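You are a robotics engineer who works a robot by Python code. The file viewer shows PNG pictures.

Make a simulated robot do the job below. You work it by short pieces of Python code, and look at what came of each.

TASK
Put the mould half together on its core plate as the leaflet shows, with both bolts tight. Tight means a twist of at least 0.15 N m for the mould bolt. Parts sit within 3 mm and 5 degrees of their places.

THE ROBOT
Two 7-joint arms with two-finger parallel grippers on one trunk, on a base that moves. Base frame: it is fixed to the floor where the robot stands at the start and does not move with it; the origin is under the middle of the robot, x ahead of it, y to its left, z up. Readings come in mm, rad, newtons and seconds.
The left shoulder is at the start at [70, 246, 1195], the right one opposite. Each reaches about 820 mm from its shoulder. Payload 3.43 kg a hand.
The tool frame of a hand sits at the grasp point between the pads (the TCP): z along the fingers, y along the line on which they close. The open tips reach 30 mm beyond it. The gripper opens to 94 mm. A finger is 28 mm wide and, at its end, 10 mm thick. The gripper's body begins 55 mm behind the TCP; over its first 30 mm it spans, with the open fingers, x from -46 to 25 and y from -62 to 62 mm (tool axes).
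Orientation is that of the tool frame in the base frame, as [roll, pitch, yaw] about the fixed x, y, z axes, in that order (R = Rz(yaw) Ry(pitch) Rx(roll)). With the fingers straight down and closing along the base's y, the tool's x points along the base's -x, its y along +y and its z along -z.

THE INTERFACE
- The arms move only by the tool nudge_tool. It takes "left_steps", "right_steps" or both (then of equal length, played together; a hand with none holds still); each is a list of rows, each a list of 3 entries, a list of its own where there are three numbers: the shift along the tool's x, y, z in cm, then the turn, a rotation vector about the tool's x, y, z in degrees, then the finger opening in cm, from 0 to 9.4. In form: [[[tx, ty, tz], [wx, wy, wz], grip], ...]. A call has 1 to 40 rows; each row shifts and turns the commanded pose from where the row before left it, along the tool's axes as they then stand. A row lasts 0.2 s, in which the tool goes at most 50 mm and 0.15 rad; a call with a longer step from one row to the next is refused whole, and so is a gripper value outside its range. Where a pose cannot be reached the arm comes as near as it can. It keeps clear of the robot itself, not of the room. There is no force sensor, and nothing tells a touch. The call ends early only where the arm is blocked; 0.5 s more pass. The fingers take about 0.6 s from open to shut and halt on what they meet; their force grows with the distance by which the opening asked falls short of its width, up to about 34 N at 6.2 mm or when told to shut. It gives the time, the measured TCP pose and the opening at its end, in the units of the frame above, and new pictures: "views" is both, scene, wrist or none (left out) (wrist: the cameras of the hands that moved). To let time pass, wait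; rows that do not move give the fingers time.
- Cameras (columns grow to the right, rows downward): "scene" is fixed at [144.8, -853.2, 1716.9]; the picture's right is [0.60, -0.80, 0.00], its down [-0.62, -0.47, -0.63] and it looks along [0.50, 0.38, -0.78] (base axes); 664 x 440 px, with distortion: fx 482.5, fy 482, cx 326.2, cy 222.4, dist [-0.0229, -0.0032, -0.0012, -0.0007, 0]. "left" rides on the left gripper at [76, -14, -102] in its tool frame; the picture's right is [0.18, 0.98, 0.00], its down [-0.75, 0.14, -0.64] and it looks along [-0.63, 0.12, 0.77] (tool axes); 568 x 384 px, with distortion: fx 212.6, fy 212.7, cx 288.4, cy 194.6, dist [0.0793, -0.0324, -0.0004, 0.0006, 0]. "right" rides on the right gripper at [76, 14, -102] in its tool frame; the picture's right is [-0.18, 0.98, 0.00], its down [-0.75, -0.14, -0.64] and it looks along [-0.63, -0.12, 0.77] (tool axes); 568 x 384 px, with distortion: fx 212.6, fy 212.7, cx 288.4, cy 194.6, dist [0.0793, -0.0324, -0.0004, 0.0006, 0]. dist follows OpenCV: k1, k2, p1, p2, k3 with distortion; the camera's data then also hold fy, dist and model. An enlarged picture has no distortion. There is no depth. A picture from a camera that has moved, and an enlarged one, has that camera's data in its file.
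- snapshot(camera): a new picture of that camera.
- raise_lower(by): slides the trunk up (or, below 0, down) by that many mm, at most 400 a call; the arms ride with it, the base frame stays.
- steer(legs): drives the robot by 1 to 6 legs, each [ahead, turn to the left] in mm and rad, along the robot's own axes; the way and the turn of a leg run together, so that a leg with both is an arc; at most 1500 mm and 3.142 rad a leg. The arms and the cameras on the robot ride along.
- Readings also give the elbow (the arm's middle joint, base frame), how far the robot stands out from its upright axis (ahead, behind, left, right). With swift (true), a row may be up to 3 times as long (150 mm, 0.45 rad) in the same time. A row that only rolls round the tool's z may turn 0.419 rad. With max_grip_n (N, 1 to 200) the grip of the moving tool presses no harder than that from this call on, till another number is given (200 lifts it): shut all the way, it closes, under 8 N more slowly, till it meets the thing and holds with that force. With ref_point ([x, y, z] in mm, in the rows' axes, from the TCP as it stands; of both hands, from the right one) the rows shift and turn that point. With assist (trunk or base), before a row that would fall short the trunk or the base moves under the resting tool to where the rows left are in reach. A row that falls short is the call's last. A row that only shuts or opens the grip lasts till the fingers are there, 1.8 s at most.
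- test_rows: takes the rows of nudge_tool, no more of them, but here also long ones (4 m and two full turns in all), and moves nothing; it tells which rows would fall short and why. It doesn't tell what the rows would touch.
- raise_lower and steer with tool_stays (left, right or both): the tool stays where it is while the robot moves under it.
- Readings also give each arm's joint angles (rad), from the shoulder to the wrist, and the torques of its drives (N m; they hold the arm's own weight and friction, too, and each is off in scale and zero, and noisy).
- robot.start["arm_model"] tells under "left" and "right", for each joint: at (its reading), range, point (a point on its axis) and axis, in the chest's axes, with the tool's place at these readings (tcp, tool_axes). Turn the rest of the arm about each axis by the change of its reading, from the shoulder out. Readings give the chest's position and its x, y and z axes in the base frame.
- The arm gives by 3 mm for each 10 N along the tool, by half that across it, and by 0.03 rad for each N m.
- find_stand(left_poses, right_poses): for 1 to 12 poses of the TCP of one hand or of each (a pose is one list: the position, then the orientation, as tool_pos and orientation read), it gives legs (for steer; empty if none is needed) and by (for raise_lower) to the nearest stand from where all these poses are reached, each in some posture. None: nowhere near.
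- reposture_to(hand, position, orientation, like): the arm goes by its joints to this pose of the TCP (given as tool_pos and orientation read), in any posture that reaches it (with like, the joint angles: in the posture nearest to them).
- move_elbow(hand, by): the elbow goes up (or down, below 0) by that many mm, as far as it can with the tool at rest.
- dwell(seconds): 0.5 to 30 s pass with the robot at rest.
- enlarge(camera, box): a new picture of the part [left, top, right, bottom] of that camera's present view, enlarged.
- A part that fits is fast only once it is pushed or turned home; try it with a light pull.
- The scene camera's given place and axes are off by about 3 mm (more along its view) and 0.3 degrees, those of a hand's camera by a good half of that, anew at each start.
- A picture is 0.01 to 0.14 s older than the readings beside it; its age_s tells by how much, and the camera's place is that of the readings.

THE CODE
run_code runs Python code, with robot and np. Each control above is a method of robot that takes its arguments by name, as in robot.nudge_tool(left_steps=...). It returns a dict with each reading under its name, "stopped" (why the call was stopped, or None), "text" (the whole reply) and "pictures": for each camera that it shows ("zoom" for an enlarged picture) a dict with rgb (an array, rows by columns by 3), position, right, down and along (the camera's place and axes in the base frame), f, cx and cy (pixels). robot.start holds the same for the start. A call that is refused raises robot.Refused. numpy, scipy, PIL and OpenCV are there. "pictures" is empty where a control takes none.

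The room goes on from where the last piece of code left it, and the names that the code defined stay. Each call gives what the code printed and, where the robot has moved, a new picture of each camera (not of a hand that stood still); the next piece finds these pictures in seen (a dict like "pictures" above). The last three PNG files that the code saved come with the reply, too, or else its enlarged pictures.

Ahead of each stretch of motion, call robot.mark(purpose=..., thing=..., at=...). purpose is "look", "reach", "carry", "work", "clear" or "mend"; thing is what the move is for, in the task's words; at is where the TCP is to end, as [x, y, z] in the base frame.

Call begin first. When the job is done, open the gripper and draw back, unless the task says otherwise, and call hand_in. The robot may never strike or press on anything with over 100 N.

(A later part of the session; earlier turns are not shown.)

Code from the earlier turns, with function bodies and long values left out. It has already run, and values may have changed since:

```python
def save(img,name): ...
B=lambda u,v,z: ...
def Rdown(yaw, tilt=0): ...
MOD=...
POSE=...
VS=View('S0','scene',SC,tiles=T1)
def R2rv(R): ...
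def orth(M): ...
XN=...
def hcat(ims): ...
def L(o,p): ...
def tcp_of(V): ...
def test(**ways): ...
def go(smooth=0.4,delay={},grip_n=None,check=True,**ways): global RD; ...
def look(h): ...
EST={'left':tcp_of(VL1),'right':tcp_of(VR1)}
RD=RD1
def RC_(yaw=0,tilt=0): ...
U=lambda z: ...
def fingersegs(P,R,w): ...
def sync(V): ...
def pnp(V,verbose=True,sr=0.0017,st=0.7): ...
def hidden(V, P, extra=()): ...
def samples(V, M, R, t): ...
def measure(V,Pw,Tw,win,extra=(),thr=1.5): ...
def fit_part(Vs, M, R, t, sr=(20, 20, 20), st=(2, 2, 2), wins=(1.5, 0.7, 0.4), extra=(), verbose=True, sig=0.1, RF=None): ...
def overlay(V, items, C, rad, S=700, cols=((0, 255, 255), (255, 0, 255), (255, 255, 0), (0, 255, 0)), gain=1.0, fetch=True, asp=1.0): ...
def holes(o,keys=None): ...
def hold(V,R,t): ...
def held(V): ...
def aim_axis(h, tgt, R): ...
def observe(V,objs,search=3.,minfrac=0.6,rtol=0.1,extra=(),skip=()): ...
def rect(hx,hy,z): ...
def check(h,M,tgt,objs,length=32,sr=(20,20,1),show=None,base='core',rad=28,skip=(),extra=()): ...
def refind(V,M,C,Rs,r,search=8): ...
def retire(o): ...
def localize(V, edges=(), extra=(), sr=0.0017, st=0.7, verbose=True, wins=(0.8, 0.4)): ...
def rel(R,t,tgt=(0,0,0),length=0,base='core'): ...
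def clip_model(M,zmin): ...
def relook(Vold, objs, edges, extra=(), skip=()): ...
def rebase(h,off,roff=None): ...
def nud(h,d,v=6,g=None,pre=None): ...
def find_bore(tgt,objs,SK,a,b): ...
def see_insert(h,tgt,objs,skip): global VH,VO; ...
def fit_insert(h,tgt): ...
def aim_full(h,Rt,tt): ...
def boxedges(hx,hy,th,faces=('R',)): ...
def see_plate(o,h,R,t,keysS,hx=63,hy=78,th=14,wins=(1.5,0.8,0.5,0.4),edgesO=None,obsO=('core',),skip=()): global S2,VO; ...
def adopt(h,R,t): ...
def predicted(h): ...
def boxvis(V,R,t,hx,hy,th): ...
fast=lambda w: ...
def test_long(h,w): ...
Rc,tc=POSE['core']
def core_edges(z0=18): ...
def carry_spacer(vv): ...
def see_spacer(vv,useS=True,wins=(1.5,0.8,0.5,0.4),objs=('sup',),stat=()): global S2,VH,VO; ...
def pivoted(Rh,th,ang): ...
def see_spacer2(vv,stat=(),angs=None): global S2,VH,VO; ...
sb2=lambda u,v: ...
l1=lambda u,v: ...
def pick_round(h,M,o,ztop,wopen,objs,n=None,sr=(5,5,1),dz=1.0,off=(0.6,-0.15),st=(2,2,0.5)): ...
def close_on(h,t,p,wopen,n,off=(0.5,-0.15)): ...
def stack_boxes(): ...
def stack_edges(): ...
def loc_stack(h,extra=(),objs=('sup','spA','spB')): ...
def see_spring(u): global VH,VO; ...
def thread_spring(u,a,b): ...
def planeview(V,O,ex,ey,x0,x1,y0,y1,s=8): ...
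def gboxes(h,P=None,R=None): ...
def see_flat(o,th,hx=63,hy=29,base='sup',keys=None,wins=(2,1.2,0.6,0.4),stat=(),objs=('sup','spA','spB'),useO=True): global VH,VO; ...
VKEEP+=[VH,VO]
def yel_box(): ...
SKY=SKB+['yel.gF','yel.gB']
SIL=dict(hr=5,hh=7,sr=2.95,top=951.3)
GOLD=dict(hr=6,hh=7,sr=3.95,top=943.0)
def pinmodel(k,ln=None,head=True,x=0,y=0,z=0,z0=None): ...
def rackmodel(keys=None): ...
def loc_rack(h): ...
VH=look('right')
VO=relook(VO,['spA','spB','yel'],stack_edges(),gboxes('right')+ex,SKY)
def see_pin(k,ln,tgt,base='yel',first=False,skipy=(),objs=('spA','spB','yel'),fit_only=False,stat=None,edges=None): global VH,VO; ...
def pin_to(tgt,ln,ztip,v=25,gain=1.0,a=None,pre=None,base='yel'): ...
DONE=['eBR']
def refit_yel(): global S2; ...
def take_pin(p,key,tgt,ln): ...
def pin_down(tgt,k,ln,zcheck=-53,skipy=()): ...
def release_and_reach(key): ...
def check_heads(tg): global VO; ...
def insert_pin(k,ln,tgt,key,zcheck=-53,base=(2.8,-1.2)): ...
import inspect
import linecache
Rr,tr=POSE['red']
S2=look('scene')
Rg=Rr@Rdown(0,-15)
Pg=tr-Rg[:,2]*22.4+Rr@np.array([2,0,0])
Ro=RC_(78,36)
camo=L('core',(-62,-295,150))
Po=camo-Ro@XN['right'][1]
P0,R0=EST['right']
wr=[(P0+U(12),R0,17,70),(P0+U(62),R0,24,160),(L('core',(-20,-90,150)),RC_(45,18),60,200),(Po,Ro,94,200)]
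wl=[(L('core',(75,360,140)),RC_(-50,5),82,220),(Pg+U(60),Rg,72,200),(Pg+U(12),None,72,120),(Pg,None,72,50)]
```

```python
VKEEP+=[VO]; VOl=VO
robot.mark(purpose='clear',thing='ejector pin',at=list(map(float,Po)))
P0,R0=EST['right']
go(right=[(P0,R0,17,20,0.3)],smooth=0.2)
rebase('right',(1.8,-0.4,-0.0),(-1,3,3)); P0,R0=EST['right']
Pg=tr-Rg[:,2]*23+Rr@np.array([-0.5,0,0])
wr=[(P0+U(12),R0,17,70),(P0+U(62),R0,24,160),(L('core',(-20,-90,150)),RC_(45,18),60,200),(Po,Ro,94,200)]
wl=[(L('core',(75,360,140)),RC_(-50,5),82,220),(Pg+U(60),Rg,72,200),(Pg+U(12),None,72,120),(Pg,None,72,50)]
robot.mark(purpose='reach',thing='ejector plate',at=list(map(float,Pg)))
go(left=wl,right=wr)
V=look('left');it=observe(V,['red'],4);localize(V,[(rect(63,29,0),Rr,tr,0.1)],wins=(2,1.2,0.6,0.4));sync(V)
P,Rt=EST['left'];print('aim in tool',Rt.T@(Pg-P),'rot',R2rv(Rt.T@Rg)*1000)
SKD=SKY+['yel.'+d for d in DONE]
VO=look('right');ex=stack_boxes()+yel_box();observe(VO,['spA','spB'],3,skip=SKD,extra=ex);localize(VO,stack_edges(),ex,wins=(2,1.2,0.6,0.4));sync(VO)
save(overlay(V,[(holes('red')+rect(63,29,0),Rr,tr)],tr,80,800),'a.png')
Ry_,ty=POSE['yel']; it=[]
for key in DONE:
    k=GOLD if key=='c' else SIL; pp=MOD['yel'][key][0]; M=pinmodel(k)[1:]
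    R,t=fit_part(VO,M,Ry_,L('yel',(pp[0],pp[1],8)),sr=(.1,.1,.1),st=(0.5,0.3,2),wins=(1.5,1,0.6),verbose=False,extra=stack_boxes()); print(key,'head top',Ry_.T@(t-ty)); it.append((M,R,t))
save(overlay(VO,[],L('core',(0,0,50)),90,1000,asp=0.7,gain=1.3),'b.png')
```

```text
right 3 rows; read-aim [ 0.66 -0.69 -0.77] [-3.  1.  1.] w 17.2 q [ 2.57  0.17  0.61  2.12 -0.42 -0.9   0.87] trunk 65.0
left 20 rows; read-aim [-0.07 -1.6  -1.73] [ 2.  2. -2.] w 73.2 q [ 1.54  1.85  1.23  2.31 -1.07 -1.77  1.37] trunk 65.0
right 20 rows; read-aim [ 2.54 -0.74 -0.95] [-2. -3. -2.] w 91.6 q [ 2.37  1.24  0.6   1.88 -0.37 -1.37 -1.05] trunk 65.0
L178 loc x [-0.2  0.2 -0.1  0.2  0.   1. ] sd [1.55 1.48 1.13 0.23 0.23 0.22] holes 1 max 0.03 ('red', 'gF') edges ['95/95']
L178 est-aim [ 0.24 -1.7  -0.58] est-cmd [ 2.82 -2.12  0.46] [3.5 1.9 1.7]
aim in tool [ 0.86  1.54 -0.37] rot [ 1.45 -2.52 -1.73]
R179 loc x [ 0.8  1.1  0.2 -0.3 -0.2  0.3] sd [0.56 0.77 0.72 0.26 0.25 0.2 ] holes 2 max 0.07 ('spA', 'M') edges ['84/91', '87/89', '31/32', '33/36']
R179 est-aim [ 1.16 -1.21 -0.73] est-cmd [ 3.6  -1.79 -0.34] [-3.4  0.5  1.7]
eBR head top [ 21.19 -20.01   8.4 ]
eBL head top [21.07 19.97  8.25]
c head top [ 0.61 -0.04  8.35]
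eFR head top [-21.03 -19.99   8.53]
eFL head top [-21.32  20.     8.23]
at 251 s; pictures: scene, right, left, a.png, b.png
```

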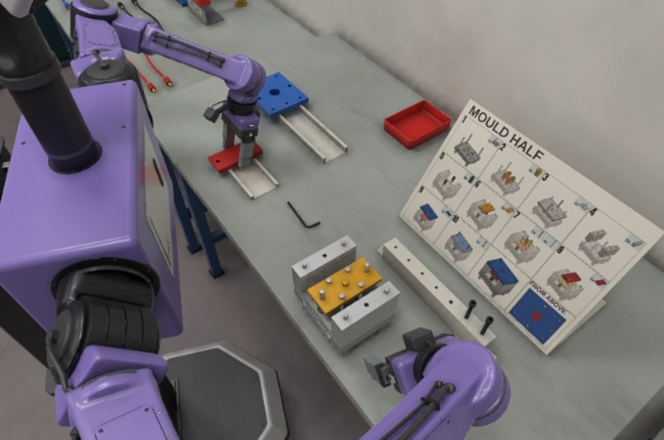

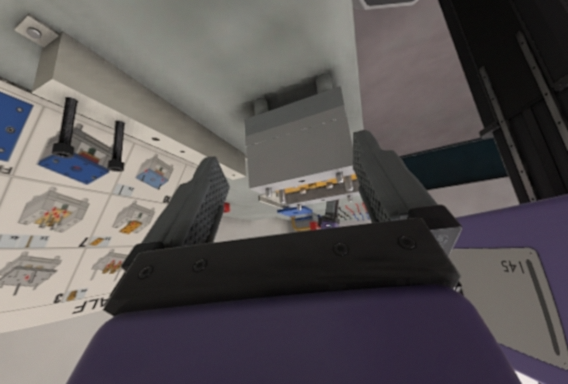

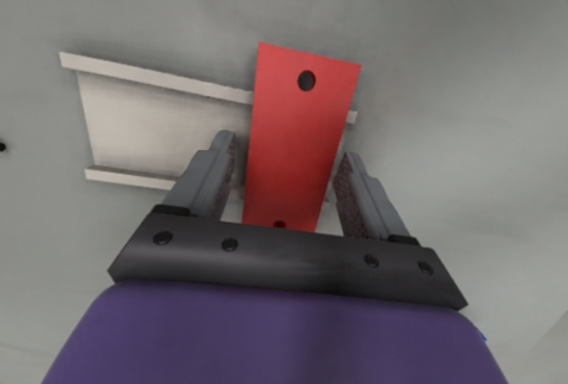

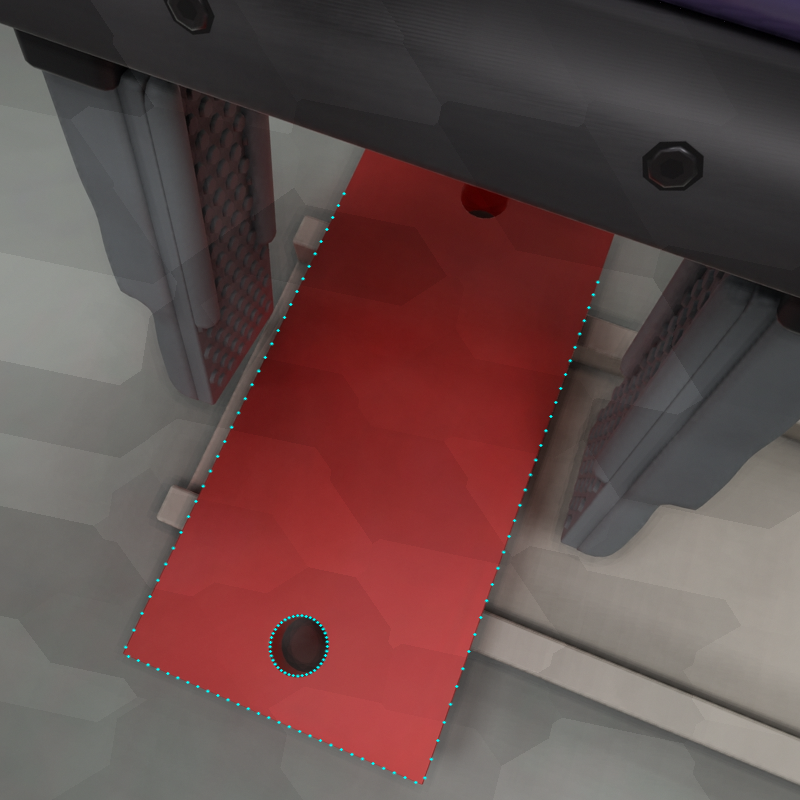

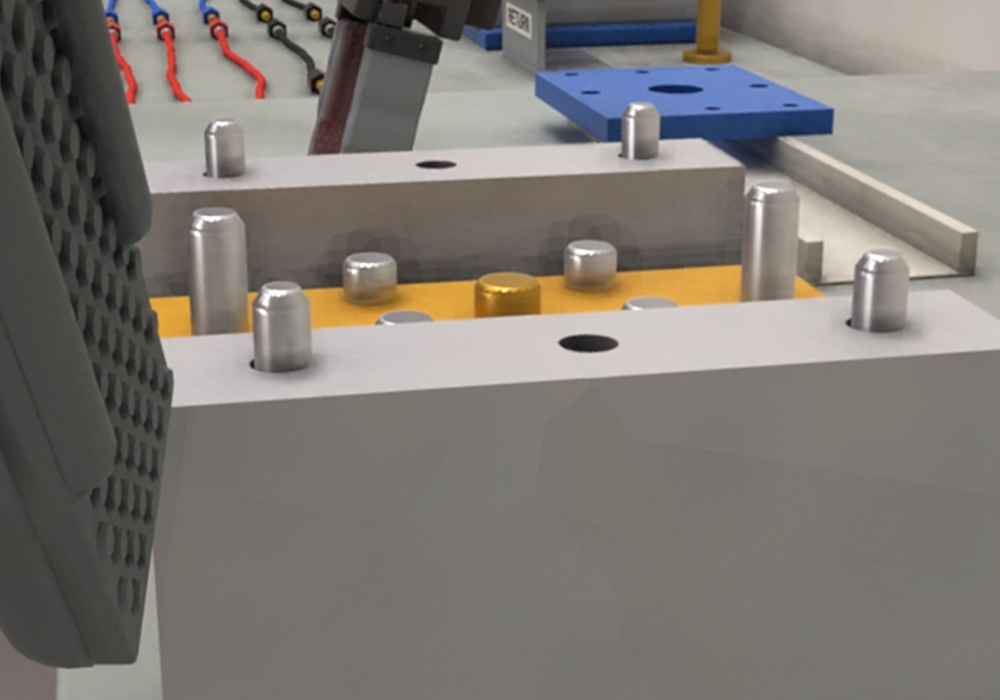

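```python
Pg=P+Rt@np.array([0.6,1.5,0.0])
go(left=[(Pg,Rg,62,20),(Pg,None,0,20,0.6)],smooth=0.2,grip_n=200)
V=look('left');observe(V,['red'],3);localize(V,[(rect(63,29,0),Rr,tr,0.1)],wins=(2,1.2,0.6,0.4));sync(V)
R,t=fit_part(V,holes('red')+rect(63,29,0),*POSE['red'],sr=(10,10,10),st=(2,2,2),wins=(1.5,0.8,0.5,0.4));hold(V,R,t);retire('red')
assert 54<RD['left_width']<60
rebase('left',(2.5,-2.0,0.4),(3,0,1))
P0,R0=EST['left'];Rs,ts=POSE['sup']
P,R=aim_full('left',Rs,L('sup',(0,0,64+6+14)))
robot.mark(purpose='carry',thing='ejector plate',at=list(map(float,P-U(29))))
w=[(P0+U(25),R0,0,90),(B(770,-60,P[2]+5),R,0,200),(B(735,-250,P[2]+25),R,0,200),(P+U(25),R,0,200),(P,R,0,40)]
test(left=w)
go(left=w,smooth=0.6)
R,t=see_flat('red',14,stat=yel_box(),objs=('spA','spB'))
```

```text
left 5 rows; read-aim [-2.11  0.79 -1.11] [-3. -1. -3.] w 57.6 q [ 1.54  1.87  1.23  2.32 -1.08 -1.77  1.36] trunk 65.0
L180 loc x [-1.9  0.5 -0.9  2.1 -0.5  0.5] sd [1.57 1.51 1.26 0.23 0.23 0.26] holes 1 max 0.03 ('red', 'gF') edges ['78/79']
L180 est-aim [ 0.76 -0.06  0.22] est-cmd [ 3.58 -2.18  0.69] [-0.1 -0.8 -0.2]
fit x [-3.17 -4.52 -1.94 -0.01 -0.04  0.18] sd [7.19 3.97 1.13 0.04 0.07 0.15]
   L180 0:16/41(0.22) 1:0/41(0.00) 2:17/40(-0.03) 3:0/29(0.00) 4:33/40(-0.00) 5:29/29(0.00)
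held left [ 0.58 -0.12 22.74] axis in tool [ 259.6    0.6 -965.7]
21 rows: every row is in reach
left 22 rows; read-aim [0.79 0.22 1.39] [-5.  2. -1.] w 57.6 q [ 1.66  0.09  1.54  1.45 -0.64 -1.84  2.29] trunk 65.0
L181 loc x [ 0.9 -0.1 -0.1 -0.8 -0.2  0.4] sd [1.38 1.17 0.68 0.24 0.25 0.09] holes 2 max 0.03 ('spA', 'M') edges ['57/57', '71/71', '11/16', '0/0']
L181 est-aim [-0.27 -0.13  1.84] est-cmd [ 2.7  -2.7   0.82] [-0.9  3.5  0.5]
fit x [ 0.32 -2.3   0.8   0.11 -0.06  0.15] sd [7.79 3.41 0.92 0.04 0.06 0.14]
   L181 0:15/41(0.25) 1:0/41(0.00) 2:17/40(-0.01) 3:0/29(0.00) 4:33/40(-0.00) 5:29/29(0.00)
held left [ 0.51 -0.19 22.56] axis in tool [ 261.9    0.2 -965.1]
own view  [-0.15 -0.38 86.01] [-4.5  -0.18  0.3 ]
R182 loc x [ 0.2 -0.1 -0.1  0.1 -0.2 -0.2] sd [0.45 0.44 0.46 0.17 0.2  0.14] holes 1 max 0.02 ('spB', 'M') edges ['0/0', '84/88', '14/16', '28/37']
two views [-0.16 -0.37 86.13] [-7.74 -2.32  0.19] torques [21.01, 1.14, 8.02, -1.95, 0.3, 0.23, -0.25]
est-cmd [ 2.67 -2.62  0.96] [-4.7  2.5  0.4]
at 257 s; pictures: scene, left, a.png
```

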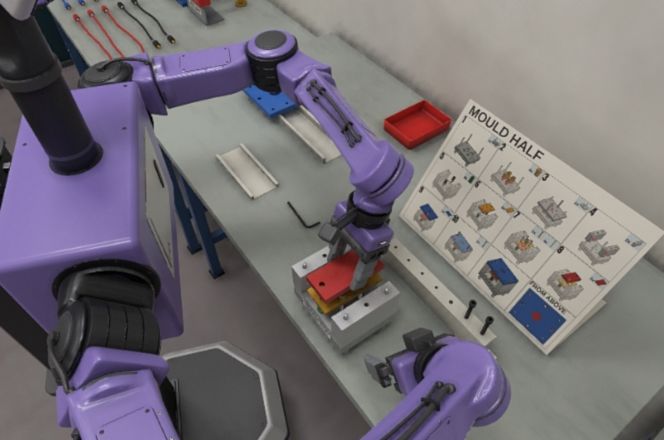

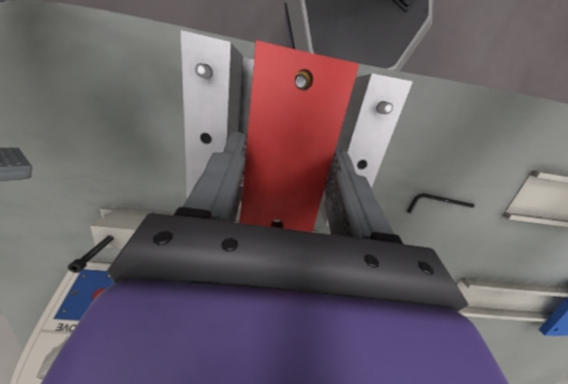

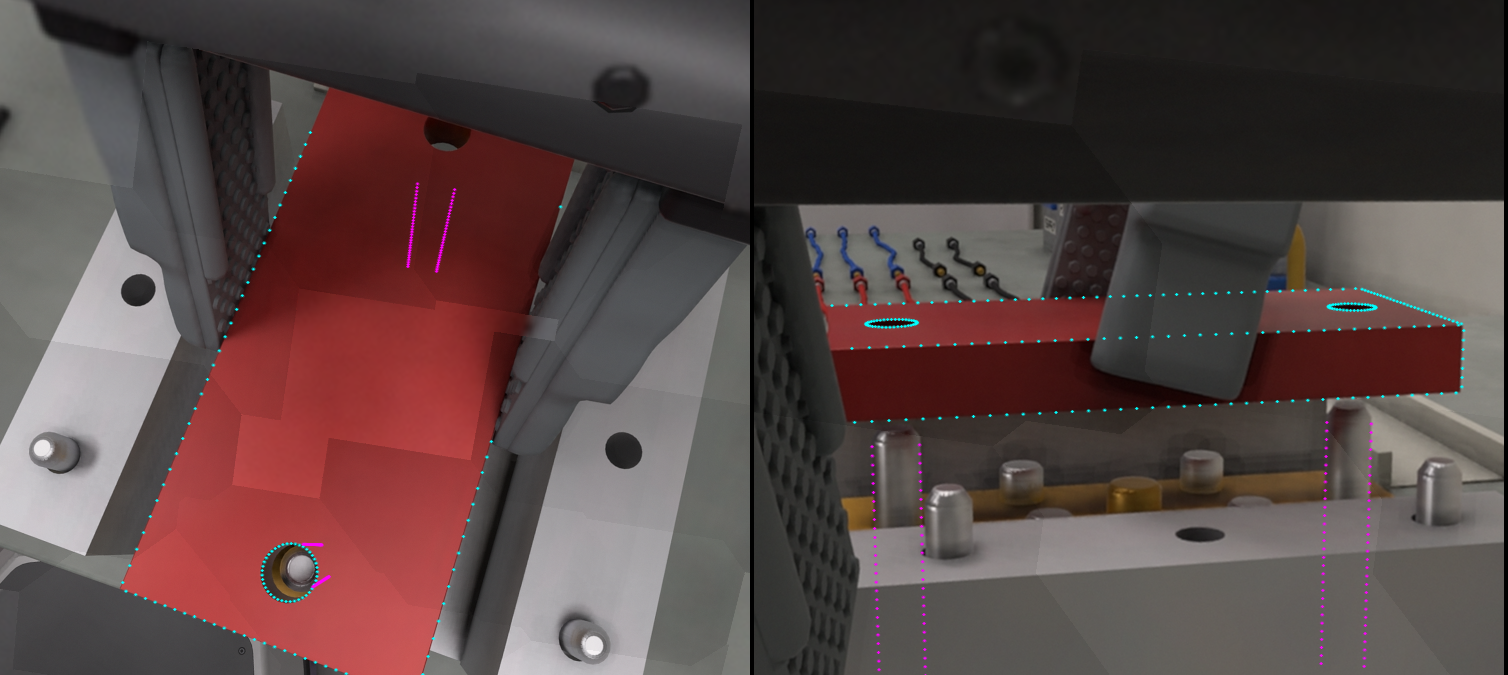

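```python
P,R=aim_full('left',Rs,L('sup',(0,0,59.5+14)))
go(left=[(P+U(7),R,0,14),(P,R,0,8)],smooth=0.2)
R,t=see_flat('red',14,stat=yel_box(),objs=('spA','spB'),useO=False)
assert (Rs.T@(t-ts))[2]<75.3 and np.abs(R2rv(Rs.T@R)).max()<0.015
P,R=aim_full('left',Rs,L('sup',(0,0,46.5+14)))
go(left=[(P+U(5),R,0,25),(P,R,0,10)],smooth=0.3)
R,t=see_flat('red',14,stat=yel_box(),objs=('spA','spB'),useO=False)
```

```text
left 8 rows; read-aim [ 1.23 -0.26 -1.24] [ 4. -1.  1.] w 57.6 q [ 1.62  0.09  1.54  1.45 -0.68 -1.84  2.29] trunk 65.0
L183 loc x [ 0.6  0.5  0.4 -0.3  0.2  1.4] sd [1.36 1.15 0.67 0.22 0.23 0.08] holes 2 max 0.01 ('spB', 'M') edges ['58/58', '73/73', '15/16', '0/0']
L183 est-aim [-0.1  -0.11  0.46] est-cmd [ 2.54 -2.79  1.42] [-0.2  1.8  1.7]
fit x [ 1.71  0.53  0.06 -0.02 -0.02 -0.03] sd [6.96 3.25 0.89 0.03 0.06 0.14]
   L183 0:18/41(0.23) 1:0/41(0.00) 2:17/40(-0.01) 3:0/29(0.00) 4:33/40(-0.00) 5:28/29(-0.00)
held left [ 0.52 -0.2  22.59] axis in tool [ 261.3   -1.5 -965.2]
own view  [-0.1  -0.07 73.93] [6.15 1.28 1.34]
R184 loc x [ 0.3 -0.1 -0.1 -0.  -0.3 -0.4] sd [0.45 0.44 0.46 0.17 0.22 0.14] holes 1 max 0.01 ('spB', 'M') edges ['0/0', '87/89', '9/16', '13/18']
two views [-0.1  -0.07 73.93] [6.15 1.28 1.34] torques [20.73, 0.51, 7.53, -1.73, 0.49, -0.27, -0.19]
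est-cmd [ 2.54 -2.79  1.42] [-0.2  1.8  1.7]
left 6 rows; read-aim [ 0.8   0.39 -1.08] [-1. -1.  3.] w 57.6 q [ 1.6   0.09  1.53  1.46 -0.71 -1.8   2.27] trunk 65.0
L185 loc x [ 0.3 -0.7  1.1 -0.6 -0.4  0.8] sd [1.34 1.11 0.66 0.2  0.21 0.08] holes 2 max 0.04 ('spB', 'M') edges ['61/61', '69/69', '16/16', '2/2']
L185 est-aim [ 0.13 -0.05 -0.08] est-cmd [ 2.64 -2.84  1.34] [-0.1  2.2  3.1]
fit x [-4.92 -2.16 -0.52 -0.06 -0.    0.08] sd [7.66 3.54 0.98 0.04 0.06 0.14]
   L185 0:21/41(0.20) 1:0/41(0.00) 2:17/40(-0.01) 3:0/29(0.00) 4:32/40(-0.01) 5:29/29(0.00)
held left [ 0.6  -0.2  22.53] axis in tool [ 263.4    3.5 -964.7]
own view  [ 0.07 -0.02 60.51] [-4.92 -1.75  0.93]
R186 loc x [-0.3  0.2  0.  -0.1 -0.   0.3] sd [0.39 0.42 0.45 0.16 0.21 0.14] holes 1 max 0.03 ('spB', 'M') edges ['38/47', '89/89', '20/24', '0/0']
two views [ 0.07 -0.02 60.51] [-4.92 -1.75  0.93] torques [20.45, 1.0, 7.49, -0.98, 0.42, -0.25, -0.14]
est-cmd [ 2.64 -2.84  1.34] [-0.1  2.2  3.1]
at 261 s; pictures: scene, left, a.png
```

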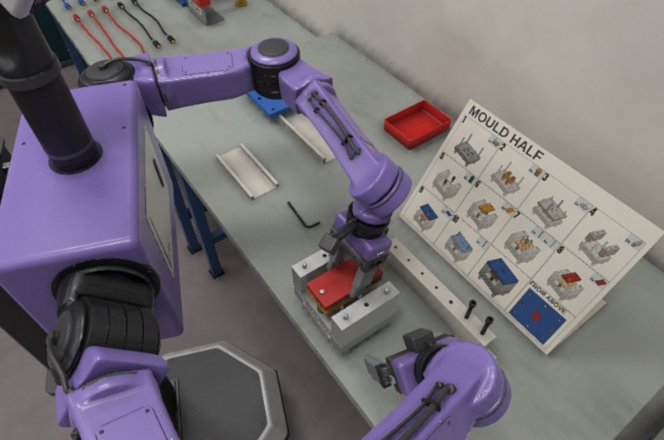

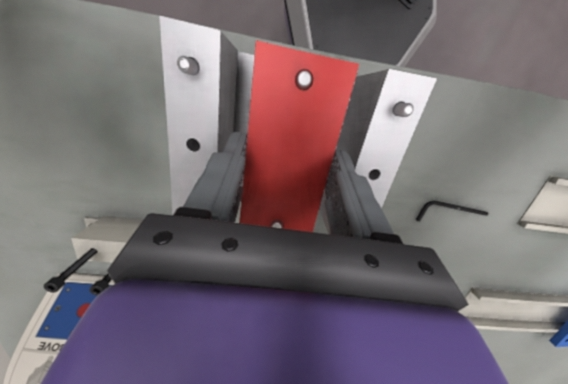

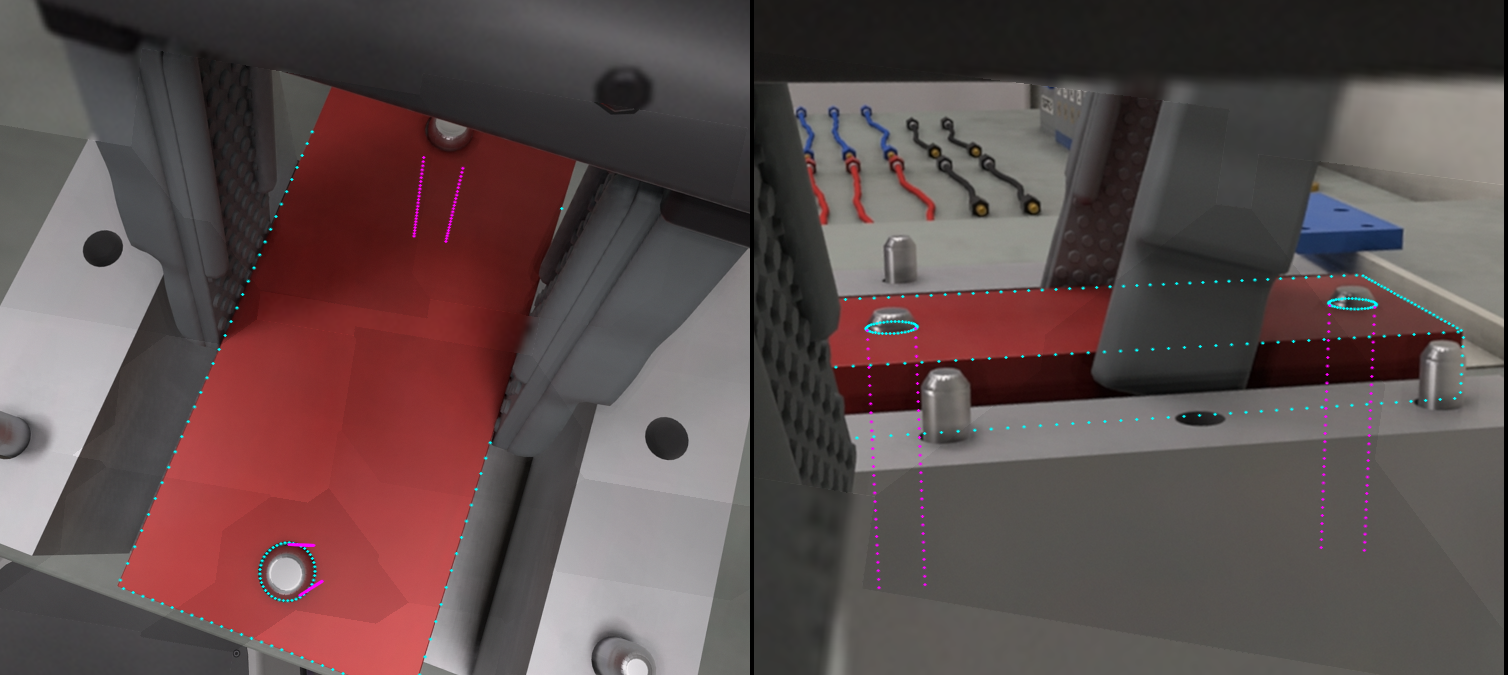

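```python
P,R=aim_full('left',Rs,L('sup',(0,0,54.2)))
go(left=[(P,R,0,10)],smooth=0.3)
R,t=see_flat('red',14,stat=yel_box(),objs=('spA','spB'),useO=True)
S2=look('scene');save(overlay(S2,[],L('core',(0,0,50)),100,900,gain=1.2),'b.png')
```

```text
left 5 rows; read-aim [-0.46  0.12 -0.18] [-5. -2.  2.] w 57.6 q [ 1.59  0.09  1.52  1.46 -0.72 -1.79  2.27] trunk 65.0
L187 loc x [ 0.1  0.4  0.3 -0.1 -0.   0.7] sd [1.34 1.1  0.65 0.2  0.2  0.07] holes 2 max 0.04 ('spB', 'M') edges ['61/61', '67/67', '15/16', '4/6']
L187 est-aim [-0.45  0.22  1.44] est-cmd [ 2.17 -2.62  2.78] [-4.6  1.1  3.9]
fit x [-1.01 -0.77  0.13  0.01  0.02  0.07] sd [7.16 3.37 0.94 0.03 0.06 0.14]
   L187 0:26/41(0.11) 1:0/41(0.00) 2:17/40(-0.01) 3:0/29(0.00) 4:33/40(-0.01) 5:29/29(-0.00)
held left [ 0.6  -0.19 22.46] axis in tool [ 264.2    4.5 -964.5]
own view  [-0.43 -0.01 55.69] [-4.95 -3.3   0.98]
R188 loc x [-0.  -0.   0.1  0.  -0.2 -0.1] sd [0.4  0.42 0.45 0.17 0.2  0.14] holes 1 max 0.04 ('spB', 'M') edges ['31/45', '87/89', '20/24', '11/12']
two views [-0.42 -0.02 55.68] [-0.23 -1.42  1.06] torques [20.31, 0.88, 6.91, -0.47, 0.43, -0.12, -0.23]
est-cmd [ 2.19 -2.75  2.76] [0.5 1.3 4. ]
at 262 s; pictures: scene, left, a.png, b.png
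```

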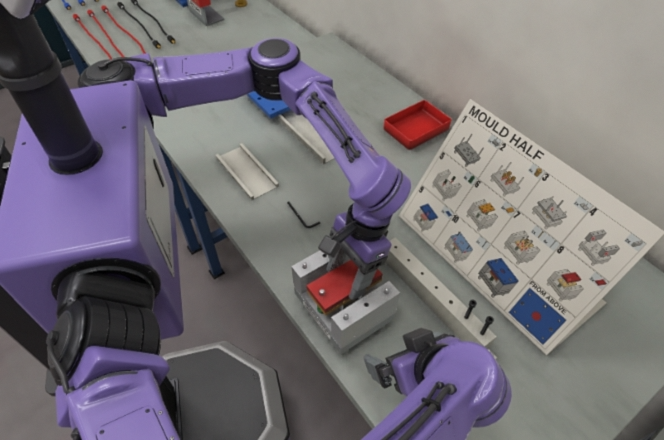

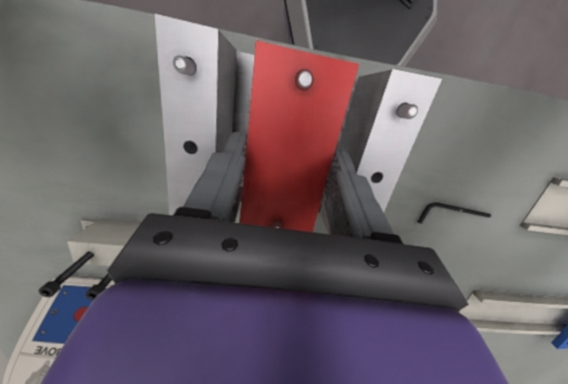

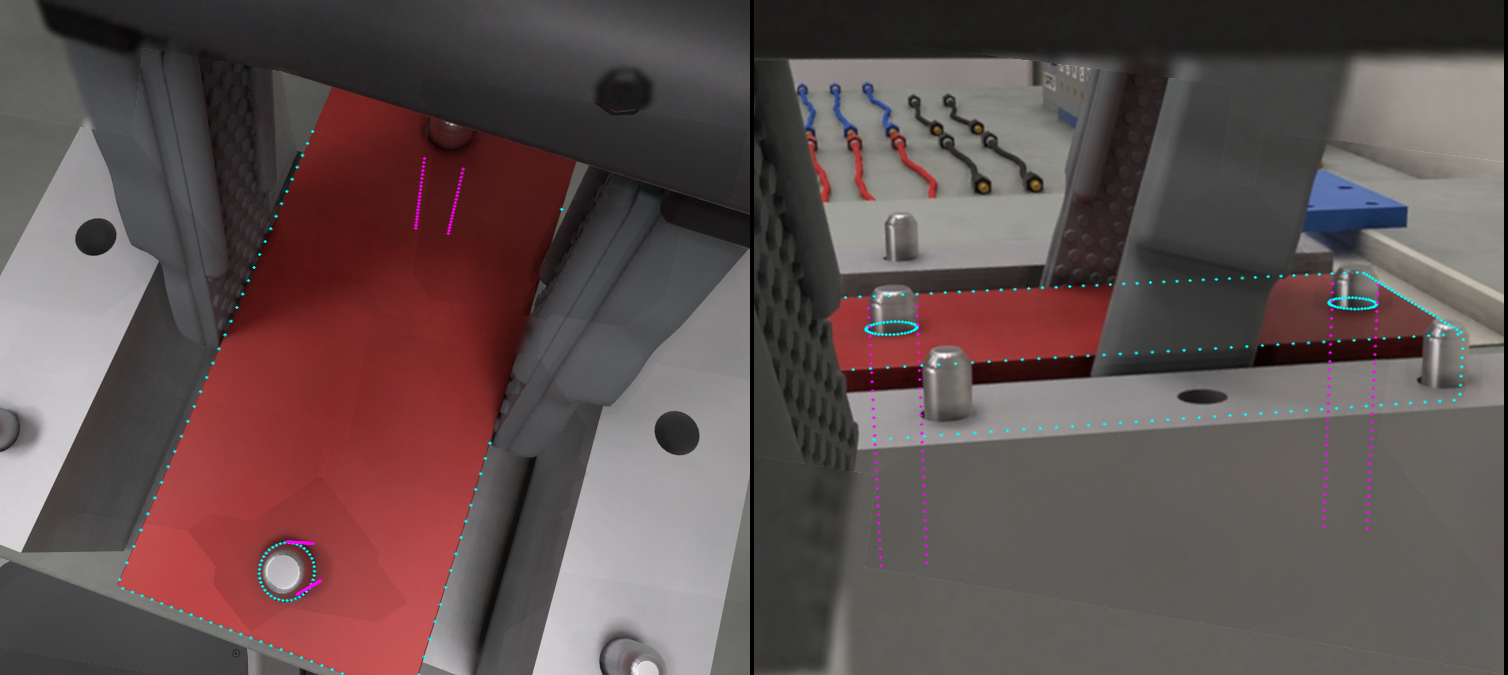

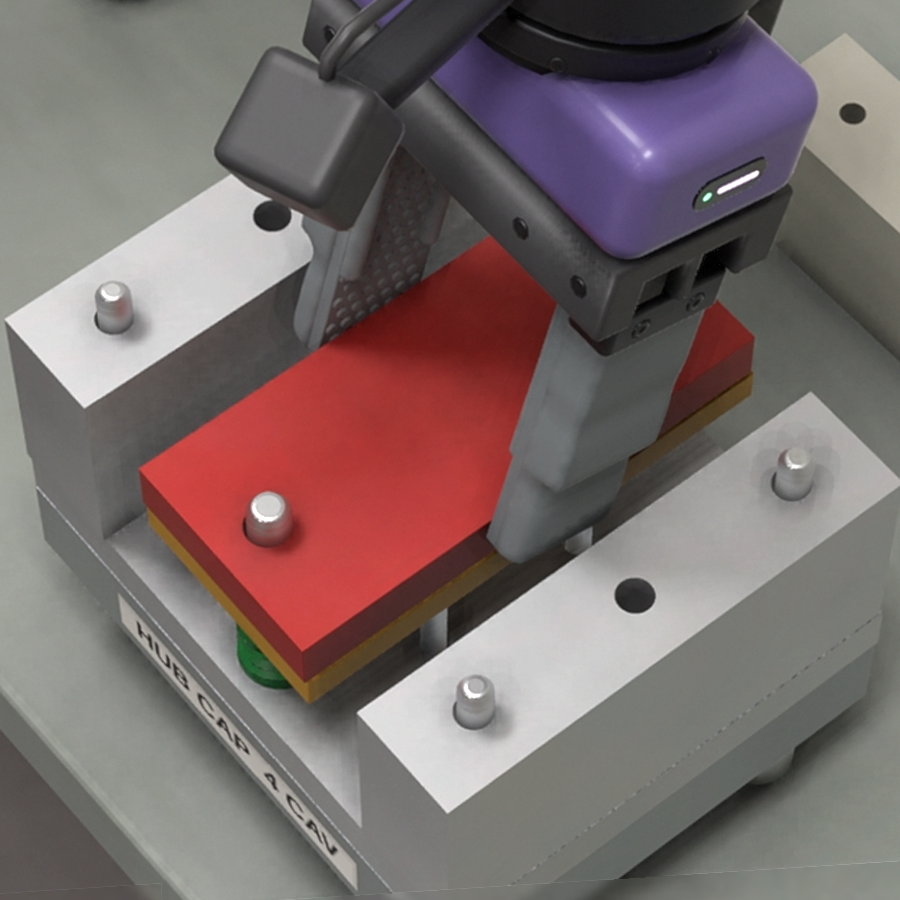

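```python
POSE['red']=(R,t)
src={k:''.join(v[2]) for k,v in linecache.cache.items() if k.startswith('code') and len(v)==4}
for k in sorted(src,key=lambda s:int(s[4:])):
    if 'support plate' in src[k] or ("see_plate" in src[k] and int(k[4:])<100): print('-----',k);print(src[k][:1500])
Rb,tb=POSE['blue']
save(overlay(VS,[(holes('blue')+boxvis(VS,Rb,tb,63,78,14),Rb,tb)],tb,140,1000,fetch=False),'a.png')
```

```text
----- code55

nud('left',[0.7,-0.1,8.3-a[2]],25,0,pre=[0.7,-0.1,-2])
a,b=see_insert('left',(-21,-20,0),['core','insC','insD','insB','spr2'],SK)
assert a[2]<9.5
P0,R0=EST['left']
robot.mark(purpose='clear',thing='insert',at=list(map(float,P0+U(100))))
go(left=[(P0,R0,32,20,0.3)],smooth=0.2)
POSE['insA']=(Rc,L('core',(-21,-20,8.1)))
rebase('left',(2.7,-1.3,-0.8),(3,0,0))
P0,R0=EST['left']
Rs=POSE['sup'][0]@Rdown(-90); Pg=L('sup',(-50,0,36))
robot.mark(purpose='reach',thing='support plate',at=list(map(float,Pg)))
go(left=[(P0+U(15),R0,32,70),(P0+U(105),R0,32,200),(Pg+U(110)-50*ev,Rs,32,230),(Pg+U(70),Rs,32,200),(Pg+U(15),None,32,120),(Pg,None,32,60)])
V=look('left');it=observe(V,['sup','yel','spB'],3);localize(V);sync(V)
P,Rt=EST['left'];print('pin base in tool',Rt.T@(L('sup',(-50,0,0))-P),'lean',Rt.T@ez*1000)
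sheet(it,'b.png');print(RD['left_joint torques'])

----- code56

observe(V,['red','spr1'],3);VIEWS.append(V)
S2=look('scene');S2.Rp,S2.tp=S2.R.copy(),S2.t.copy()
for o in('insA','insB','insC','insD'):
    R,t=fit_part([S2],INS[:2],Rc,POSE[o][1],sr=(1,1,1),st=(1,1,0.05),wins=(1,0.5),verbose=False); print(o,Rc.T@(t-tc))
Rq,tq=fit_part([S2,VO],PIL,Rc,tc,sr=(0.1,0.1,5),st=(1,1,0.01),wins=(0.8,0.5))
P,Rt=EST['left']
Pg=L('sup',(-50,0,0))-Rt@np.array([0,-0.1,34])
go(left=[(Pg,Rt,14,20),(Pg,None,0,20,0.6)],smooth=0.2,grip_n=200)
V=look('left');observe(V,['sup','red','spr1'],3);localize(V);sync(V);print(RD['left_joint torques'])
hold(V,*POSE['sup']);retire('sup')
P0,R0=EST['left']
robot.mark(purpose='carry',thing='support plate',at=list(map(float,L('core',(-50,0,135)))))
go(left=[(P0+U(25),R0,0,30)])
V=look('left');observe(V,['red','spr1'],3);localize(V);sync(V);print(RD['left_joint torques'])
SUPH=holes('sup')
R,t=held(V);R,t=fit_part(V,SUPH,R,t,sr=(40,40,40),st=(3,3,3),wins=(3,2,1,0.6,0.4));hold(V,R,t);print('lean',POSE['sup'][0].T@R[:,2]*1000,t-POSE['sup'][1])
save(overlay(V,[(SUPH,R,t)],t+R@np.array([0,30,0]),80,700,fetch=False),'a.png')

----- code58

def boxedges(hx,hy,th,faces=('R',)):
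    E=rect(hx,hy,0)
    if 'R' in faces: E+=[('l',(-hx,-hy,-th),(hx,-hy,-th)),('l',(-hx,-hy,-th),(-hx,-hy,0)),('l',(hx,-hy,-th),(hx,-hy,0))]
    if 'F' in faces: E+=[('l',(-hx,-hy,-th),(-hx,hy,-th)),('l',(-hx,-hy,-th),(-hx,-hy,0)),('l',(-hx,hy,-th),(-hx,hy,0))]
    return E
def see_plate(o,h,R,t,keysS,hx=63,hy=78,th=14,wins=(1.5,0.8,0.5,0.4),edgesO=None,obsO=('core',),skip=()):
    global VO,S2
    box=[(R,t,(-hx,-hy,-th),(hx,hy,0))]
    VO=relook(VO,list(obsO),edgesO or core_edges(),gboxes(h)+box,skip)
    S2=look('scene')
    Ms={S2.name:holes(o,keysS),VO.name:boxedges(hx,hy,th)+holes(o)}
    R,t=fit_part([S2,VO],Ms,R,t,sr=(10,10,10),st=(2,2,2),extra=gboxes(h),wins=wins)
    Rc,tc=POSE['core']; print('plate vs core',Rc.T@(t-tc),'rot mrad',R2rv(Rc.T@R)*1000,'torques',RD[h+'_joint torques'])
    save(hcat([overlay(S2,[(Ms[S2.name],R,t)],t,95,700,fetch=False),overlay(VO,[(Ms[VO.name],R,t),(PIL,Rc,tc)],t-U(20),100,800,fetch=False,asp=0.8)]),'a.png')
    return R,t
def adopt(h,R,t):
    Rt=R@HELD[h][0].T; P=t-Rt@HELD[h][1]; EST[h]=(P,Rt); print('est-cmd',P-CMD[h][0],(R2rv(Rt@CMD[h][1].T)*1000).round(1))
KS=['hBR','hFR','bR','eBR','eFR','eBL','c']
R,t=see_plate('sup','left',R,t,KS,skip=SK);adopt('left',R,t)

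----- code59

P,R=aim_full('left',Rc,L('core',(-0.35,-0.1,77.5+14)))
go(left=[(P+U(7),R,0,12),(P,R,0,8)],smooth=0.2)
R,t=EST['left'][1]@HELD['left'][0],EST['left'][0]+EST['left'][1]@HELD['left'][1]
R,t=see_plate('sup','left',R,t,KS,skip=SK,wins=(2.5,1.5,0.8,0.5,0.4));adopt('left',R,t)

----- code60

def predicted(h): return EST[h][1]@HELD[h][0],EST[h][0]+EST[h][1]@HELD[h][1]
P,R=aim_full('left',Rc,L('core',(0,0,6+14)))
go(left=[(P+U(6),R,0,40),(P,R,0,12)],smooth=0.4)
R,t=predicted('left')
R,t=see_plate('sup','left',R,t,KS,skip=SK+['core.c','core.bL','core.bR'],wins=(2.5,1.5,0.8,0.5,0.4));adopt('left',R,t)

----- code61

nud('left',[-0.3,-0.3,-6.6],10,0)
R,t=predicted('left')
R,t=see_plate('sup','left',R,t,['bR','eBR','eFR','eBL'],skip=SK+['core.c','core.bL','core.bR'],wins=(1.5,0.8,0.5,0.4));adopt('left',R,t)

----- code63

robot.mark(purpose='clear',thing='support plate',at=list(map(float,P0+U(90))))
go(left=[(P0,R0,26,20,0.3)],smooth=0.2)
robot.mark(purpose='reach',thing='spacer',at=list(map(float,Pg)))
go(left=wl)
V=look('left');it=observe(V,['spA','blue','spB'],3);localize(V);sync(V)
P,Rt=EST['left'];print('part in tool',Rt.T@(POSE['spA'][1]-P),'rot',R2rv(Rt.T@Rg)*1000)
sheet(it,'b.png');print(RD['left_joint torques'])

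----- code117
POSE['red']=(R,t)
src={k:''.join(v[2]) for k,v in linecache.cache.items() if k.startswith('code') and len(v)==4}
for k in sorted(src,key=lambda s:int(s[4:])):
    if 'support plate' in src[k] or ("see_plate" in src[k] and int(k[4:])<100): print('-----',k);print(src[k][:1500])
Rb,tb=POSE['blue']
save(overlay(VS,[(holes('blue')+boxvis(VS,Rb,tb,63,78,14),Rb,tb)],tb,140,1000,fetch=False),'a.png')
at 262 s; pictures: a.png
```

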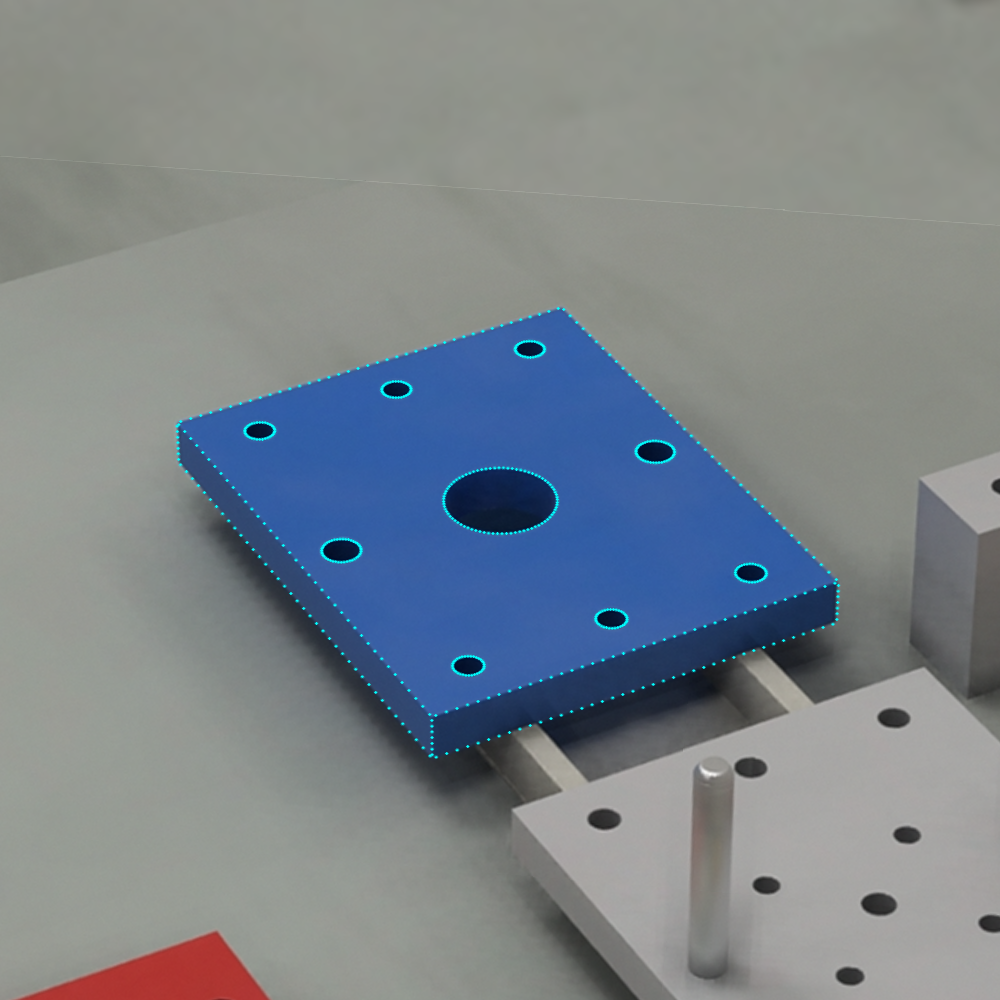

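```python
P,Rt=tcp_of(VH); w=RD['left_width']/2
im=overlay(VO,[],P+Rt@np.array([0,-w-5,15]),30,900)
ims=[planeview(VO,P+Rt@np.array([0,-w-d,0]),Rt[:,0],Rt[:,2],-22,22,-10,36,16) for d in(2,8)]
save(np.clip(hcat(ims)*1.4,0,255),'a.png')
S2=look('scene');overlay(S2,[],P+Rt@np.array([0,-w-5,15]),30,900)
ims=[planeview(S2,P+Rt@np.array([0,-w-9.5,0]),Rt[:,0],Rt[:,2],-22,22,-10,36,16),planeview(VH,P+Rt@np.array([13.5,0,0]),Rt[:,1],Rt[:,2],-50,-20,-10,36,16),planeview(VH,P+Rt@np.array([13.5,0,0]),Rt[:,1],Rt[:,2],20,50,-10,36,16)]
save(np.clip(hcat(ims)*1.4,0,255),'b.png')
for yaw,off in((-90,(-35.4,0,19)),(0,(0,-43,19)),(0,(0,43,19))):
    Rg=Rb@Rdown(yaw); Pg=L('blue',off); P0,R0=EST['left']
    test_long('left',[(P0+U(70),R0),(Pg+U(70),Rg),(Pg,Rg),(Pg+U(60),Rg),(L('core',off)+U(140),RC_(yaw)),(L('core',off)+U(85),None)])
```

```text
every row is in reach
every row is in reach
every row is in reach
at 262 s; pictures: scene, a.png, b.png
```

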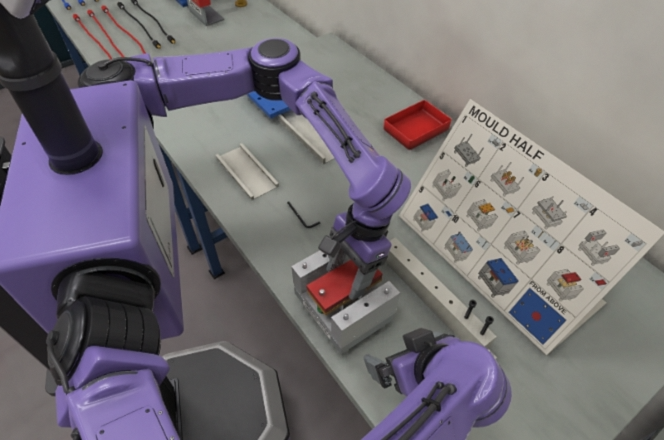

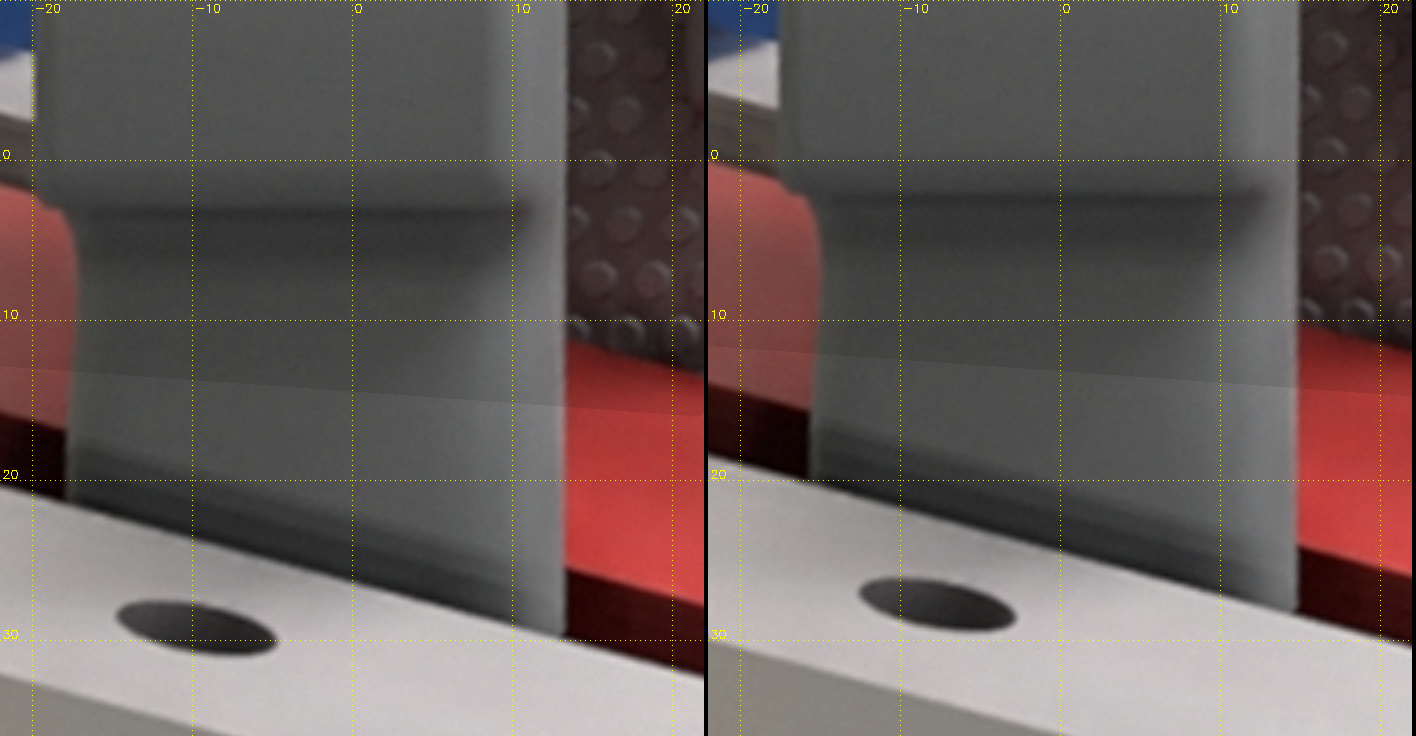

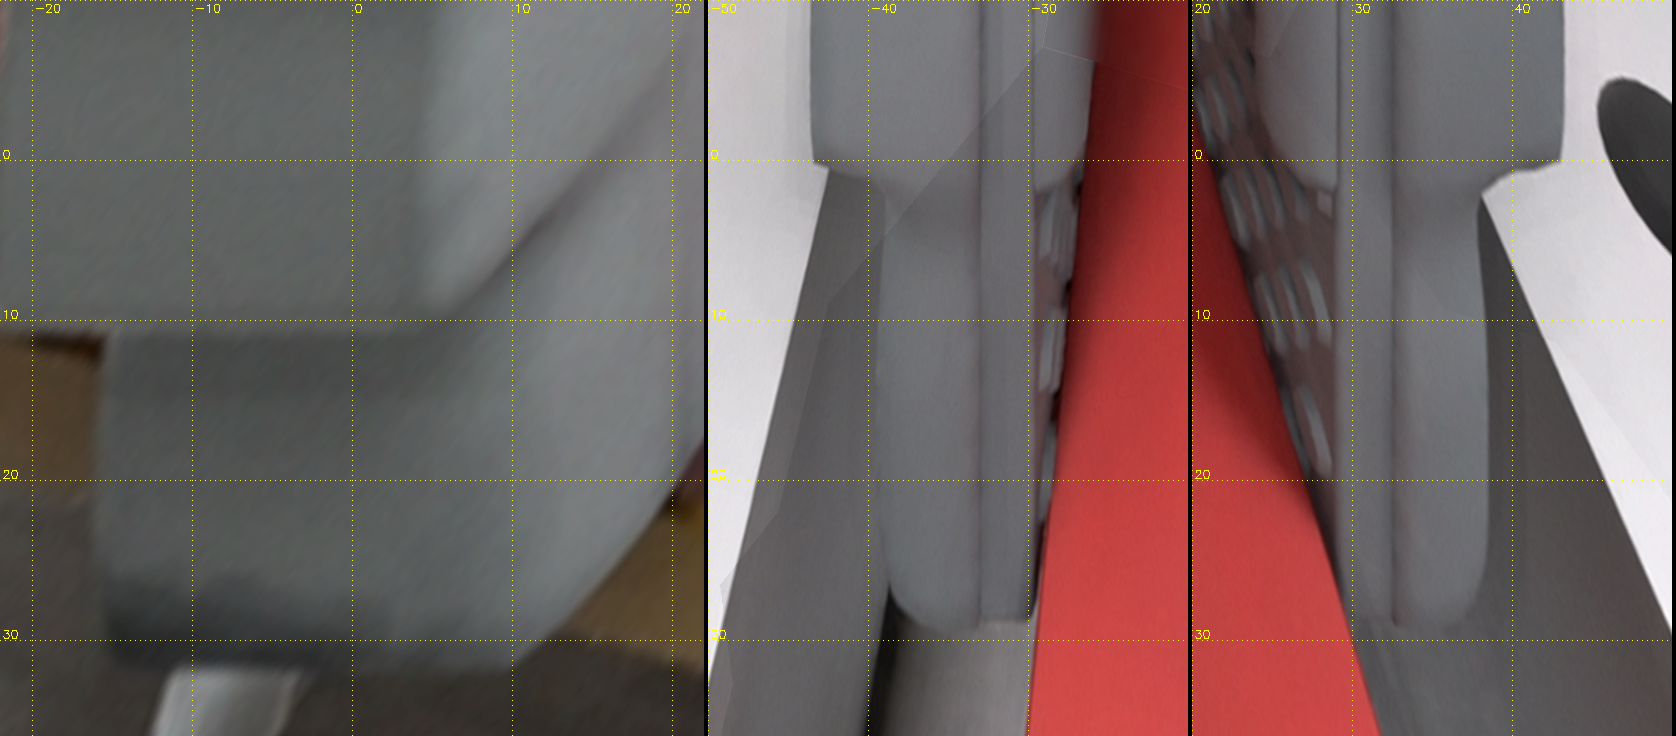

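```python
VKEEP+=[VH,VO]
P0,R0=EST['left']
robot.mark(purpose='clear',thing='ejector plate',at=list(map(float,P0+U(70))))
go(left=[(P0,R0,66,20,0.3)],smooth=0.2)
rebase('left',(2.5,-2.2,0.6),(2,1.5,1.5)); P0,R0=EST['left']
Rg=Rb@Rdown(0); Pg=L('blue',(-0.8,42.9,19.5))
robot.mark(purpose='reach',thing='clamp plate',at=list(map(float,Pg)))
w=[(P0+U(15),R0,66,70),(P0+U(65),R0,68,170),(B(800,-100,1040),RC_(0,-8),76,240),(Pg+U(70),Rg,76,220),(Pg+U(28),None,76,100),(Pg+U(17),None,76,40)]
go(left=w)
V=look('left');it=observe(V,['blue'],4);localize(V,[(rect(63,78,0),Rb,tb,0.1)],wins=(2,1.2,0.6,0.4));sync(V)
P,Rt=EST['left'];print('hole in tool',Rt.T@(tb-P),'rot',R2rv(Rt.T@Rg)*1000)
VO=relook(VO,['spA','spB'],stack_edges(),stack_boxes(),SKD)
S2=look('scene')
save(hcat([overlay(V,[(holes('blue',['c']),Rb,tb)],tb,35,600,gain=1.3),overlay(VO,[],tb+U(10),35,600,gain=1.3),overlay(S2,[],tb+U(5),35,600,gain=1.2)]),'a.png')
R,t=fit_part(S2,holes('red',['gF','gB'])[:0]+boxvis(S2,*POSE['red'],63,29,14)[:4],*POSE['red'],sr=(3,3,3),st=(0.3,0.3,2),wins=(1.5,0.8,0.5));print('red vs sup',Rs.T@(t-ts))
R,t=fit_part([S2,VO],rect(63,29,0),*POSE['red'],sr=(10,10,5),st=(1,1,2),wins=(1.5,0.8,0.5),extra=stack_boxes());print('red vs sup',Rs.T@(t-ts),R2rv(Rs.T@R)*1000);POSE['red']=(R,t)
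save(hcat([overlay(S2,[(rect(63,29,0),R,t)],L('core',(0,0,50)),100,750,gain=1.2),overlay(VO,[(rect(63,29,0),R,t)],L('core',(0,0,60)),90,750,gain=1.2)]),'b.png')
```

```text
left 3 rows; read-aim [-0.12  1.23 -0.5 ] [-5. -1.  1.] w 65.5 q [ 1.59  0.09  1.52  1.46 -0.72 -1.79  2.27] trunk 65.0
left 25 rows; read-aim [ 0.89  1.12 -1.78] [-1. -1. -2.] w 75.7 q [ 1.67  1.66  1.26  1.41 -1.06 -1.62  0.61] trunk 65.0
L191 loc x [-0.8 -0.7  0.2  0.5 -0.4  0.8] sd [0.78 0.73 0.46 0.12 0.13 0.09] holes 7 max 0.04 ('blue', 'bL') edges ['138/138']
L191 est-aim [ 1.57  0.27 -0.94] est-cmd [ 3.07 -1.12  0.18] [ 0.9 -0.  -1.4]
hole in tool [  0.56 -43.61  35.58] rot [-0.59  1.78 -2.88]
R192 loc x [-0.2  0.3  0.2 -0.1  0.4  0.5] sd [0.36 0.41 0.42 0.16 0.19 0.13] holes 2 max 0.07 ('spB', 'M') edges ['86/91', '87/88', '29/32', '18/26']
fit x [-0.85  1.3  -0.56  0.1   0.22 -0.79] sd [1.31 1.21 0.7  0.13 0.16 0.33]
   S193 0:40/40(-0.00) 1:29/29(-0.00) 2:40/40(-0.00) 3:29/29(-0.00)
red vs sup [-0.32  0.19 54.89]
fit x [ 2.15  1.07 -0.15  0.02  0.12 -0.58] sd [0.66 0.49 0.63 0.02 0.03 0.02]
   S193 0:40/40(-0.04) 1:29/29(-0.03) 2:40/40(-0.06) 3:29/29(-0.02)
   R192 0:36/40(0.05) 1:20/29(0.01) 2:35/40(0.02) 3:0/29(0.00)
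red vs sup [-0.4  0.1 55.1] [ 1.92 -0.35  0.91]
at 268 s; pictures: scene, left, a.png, b.png
```

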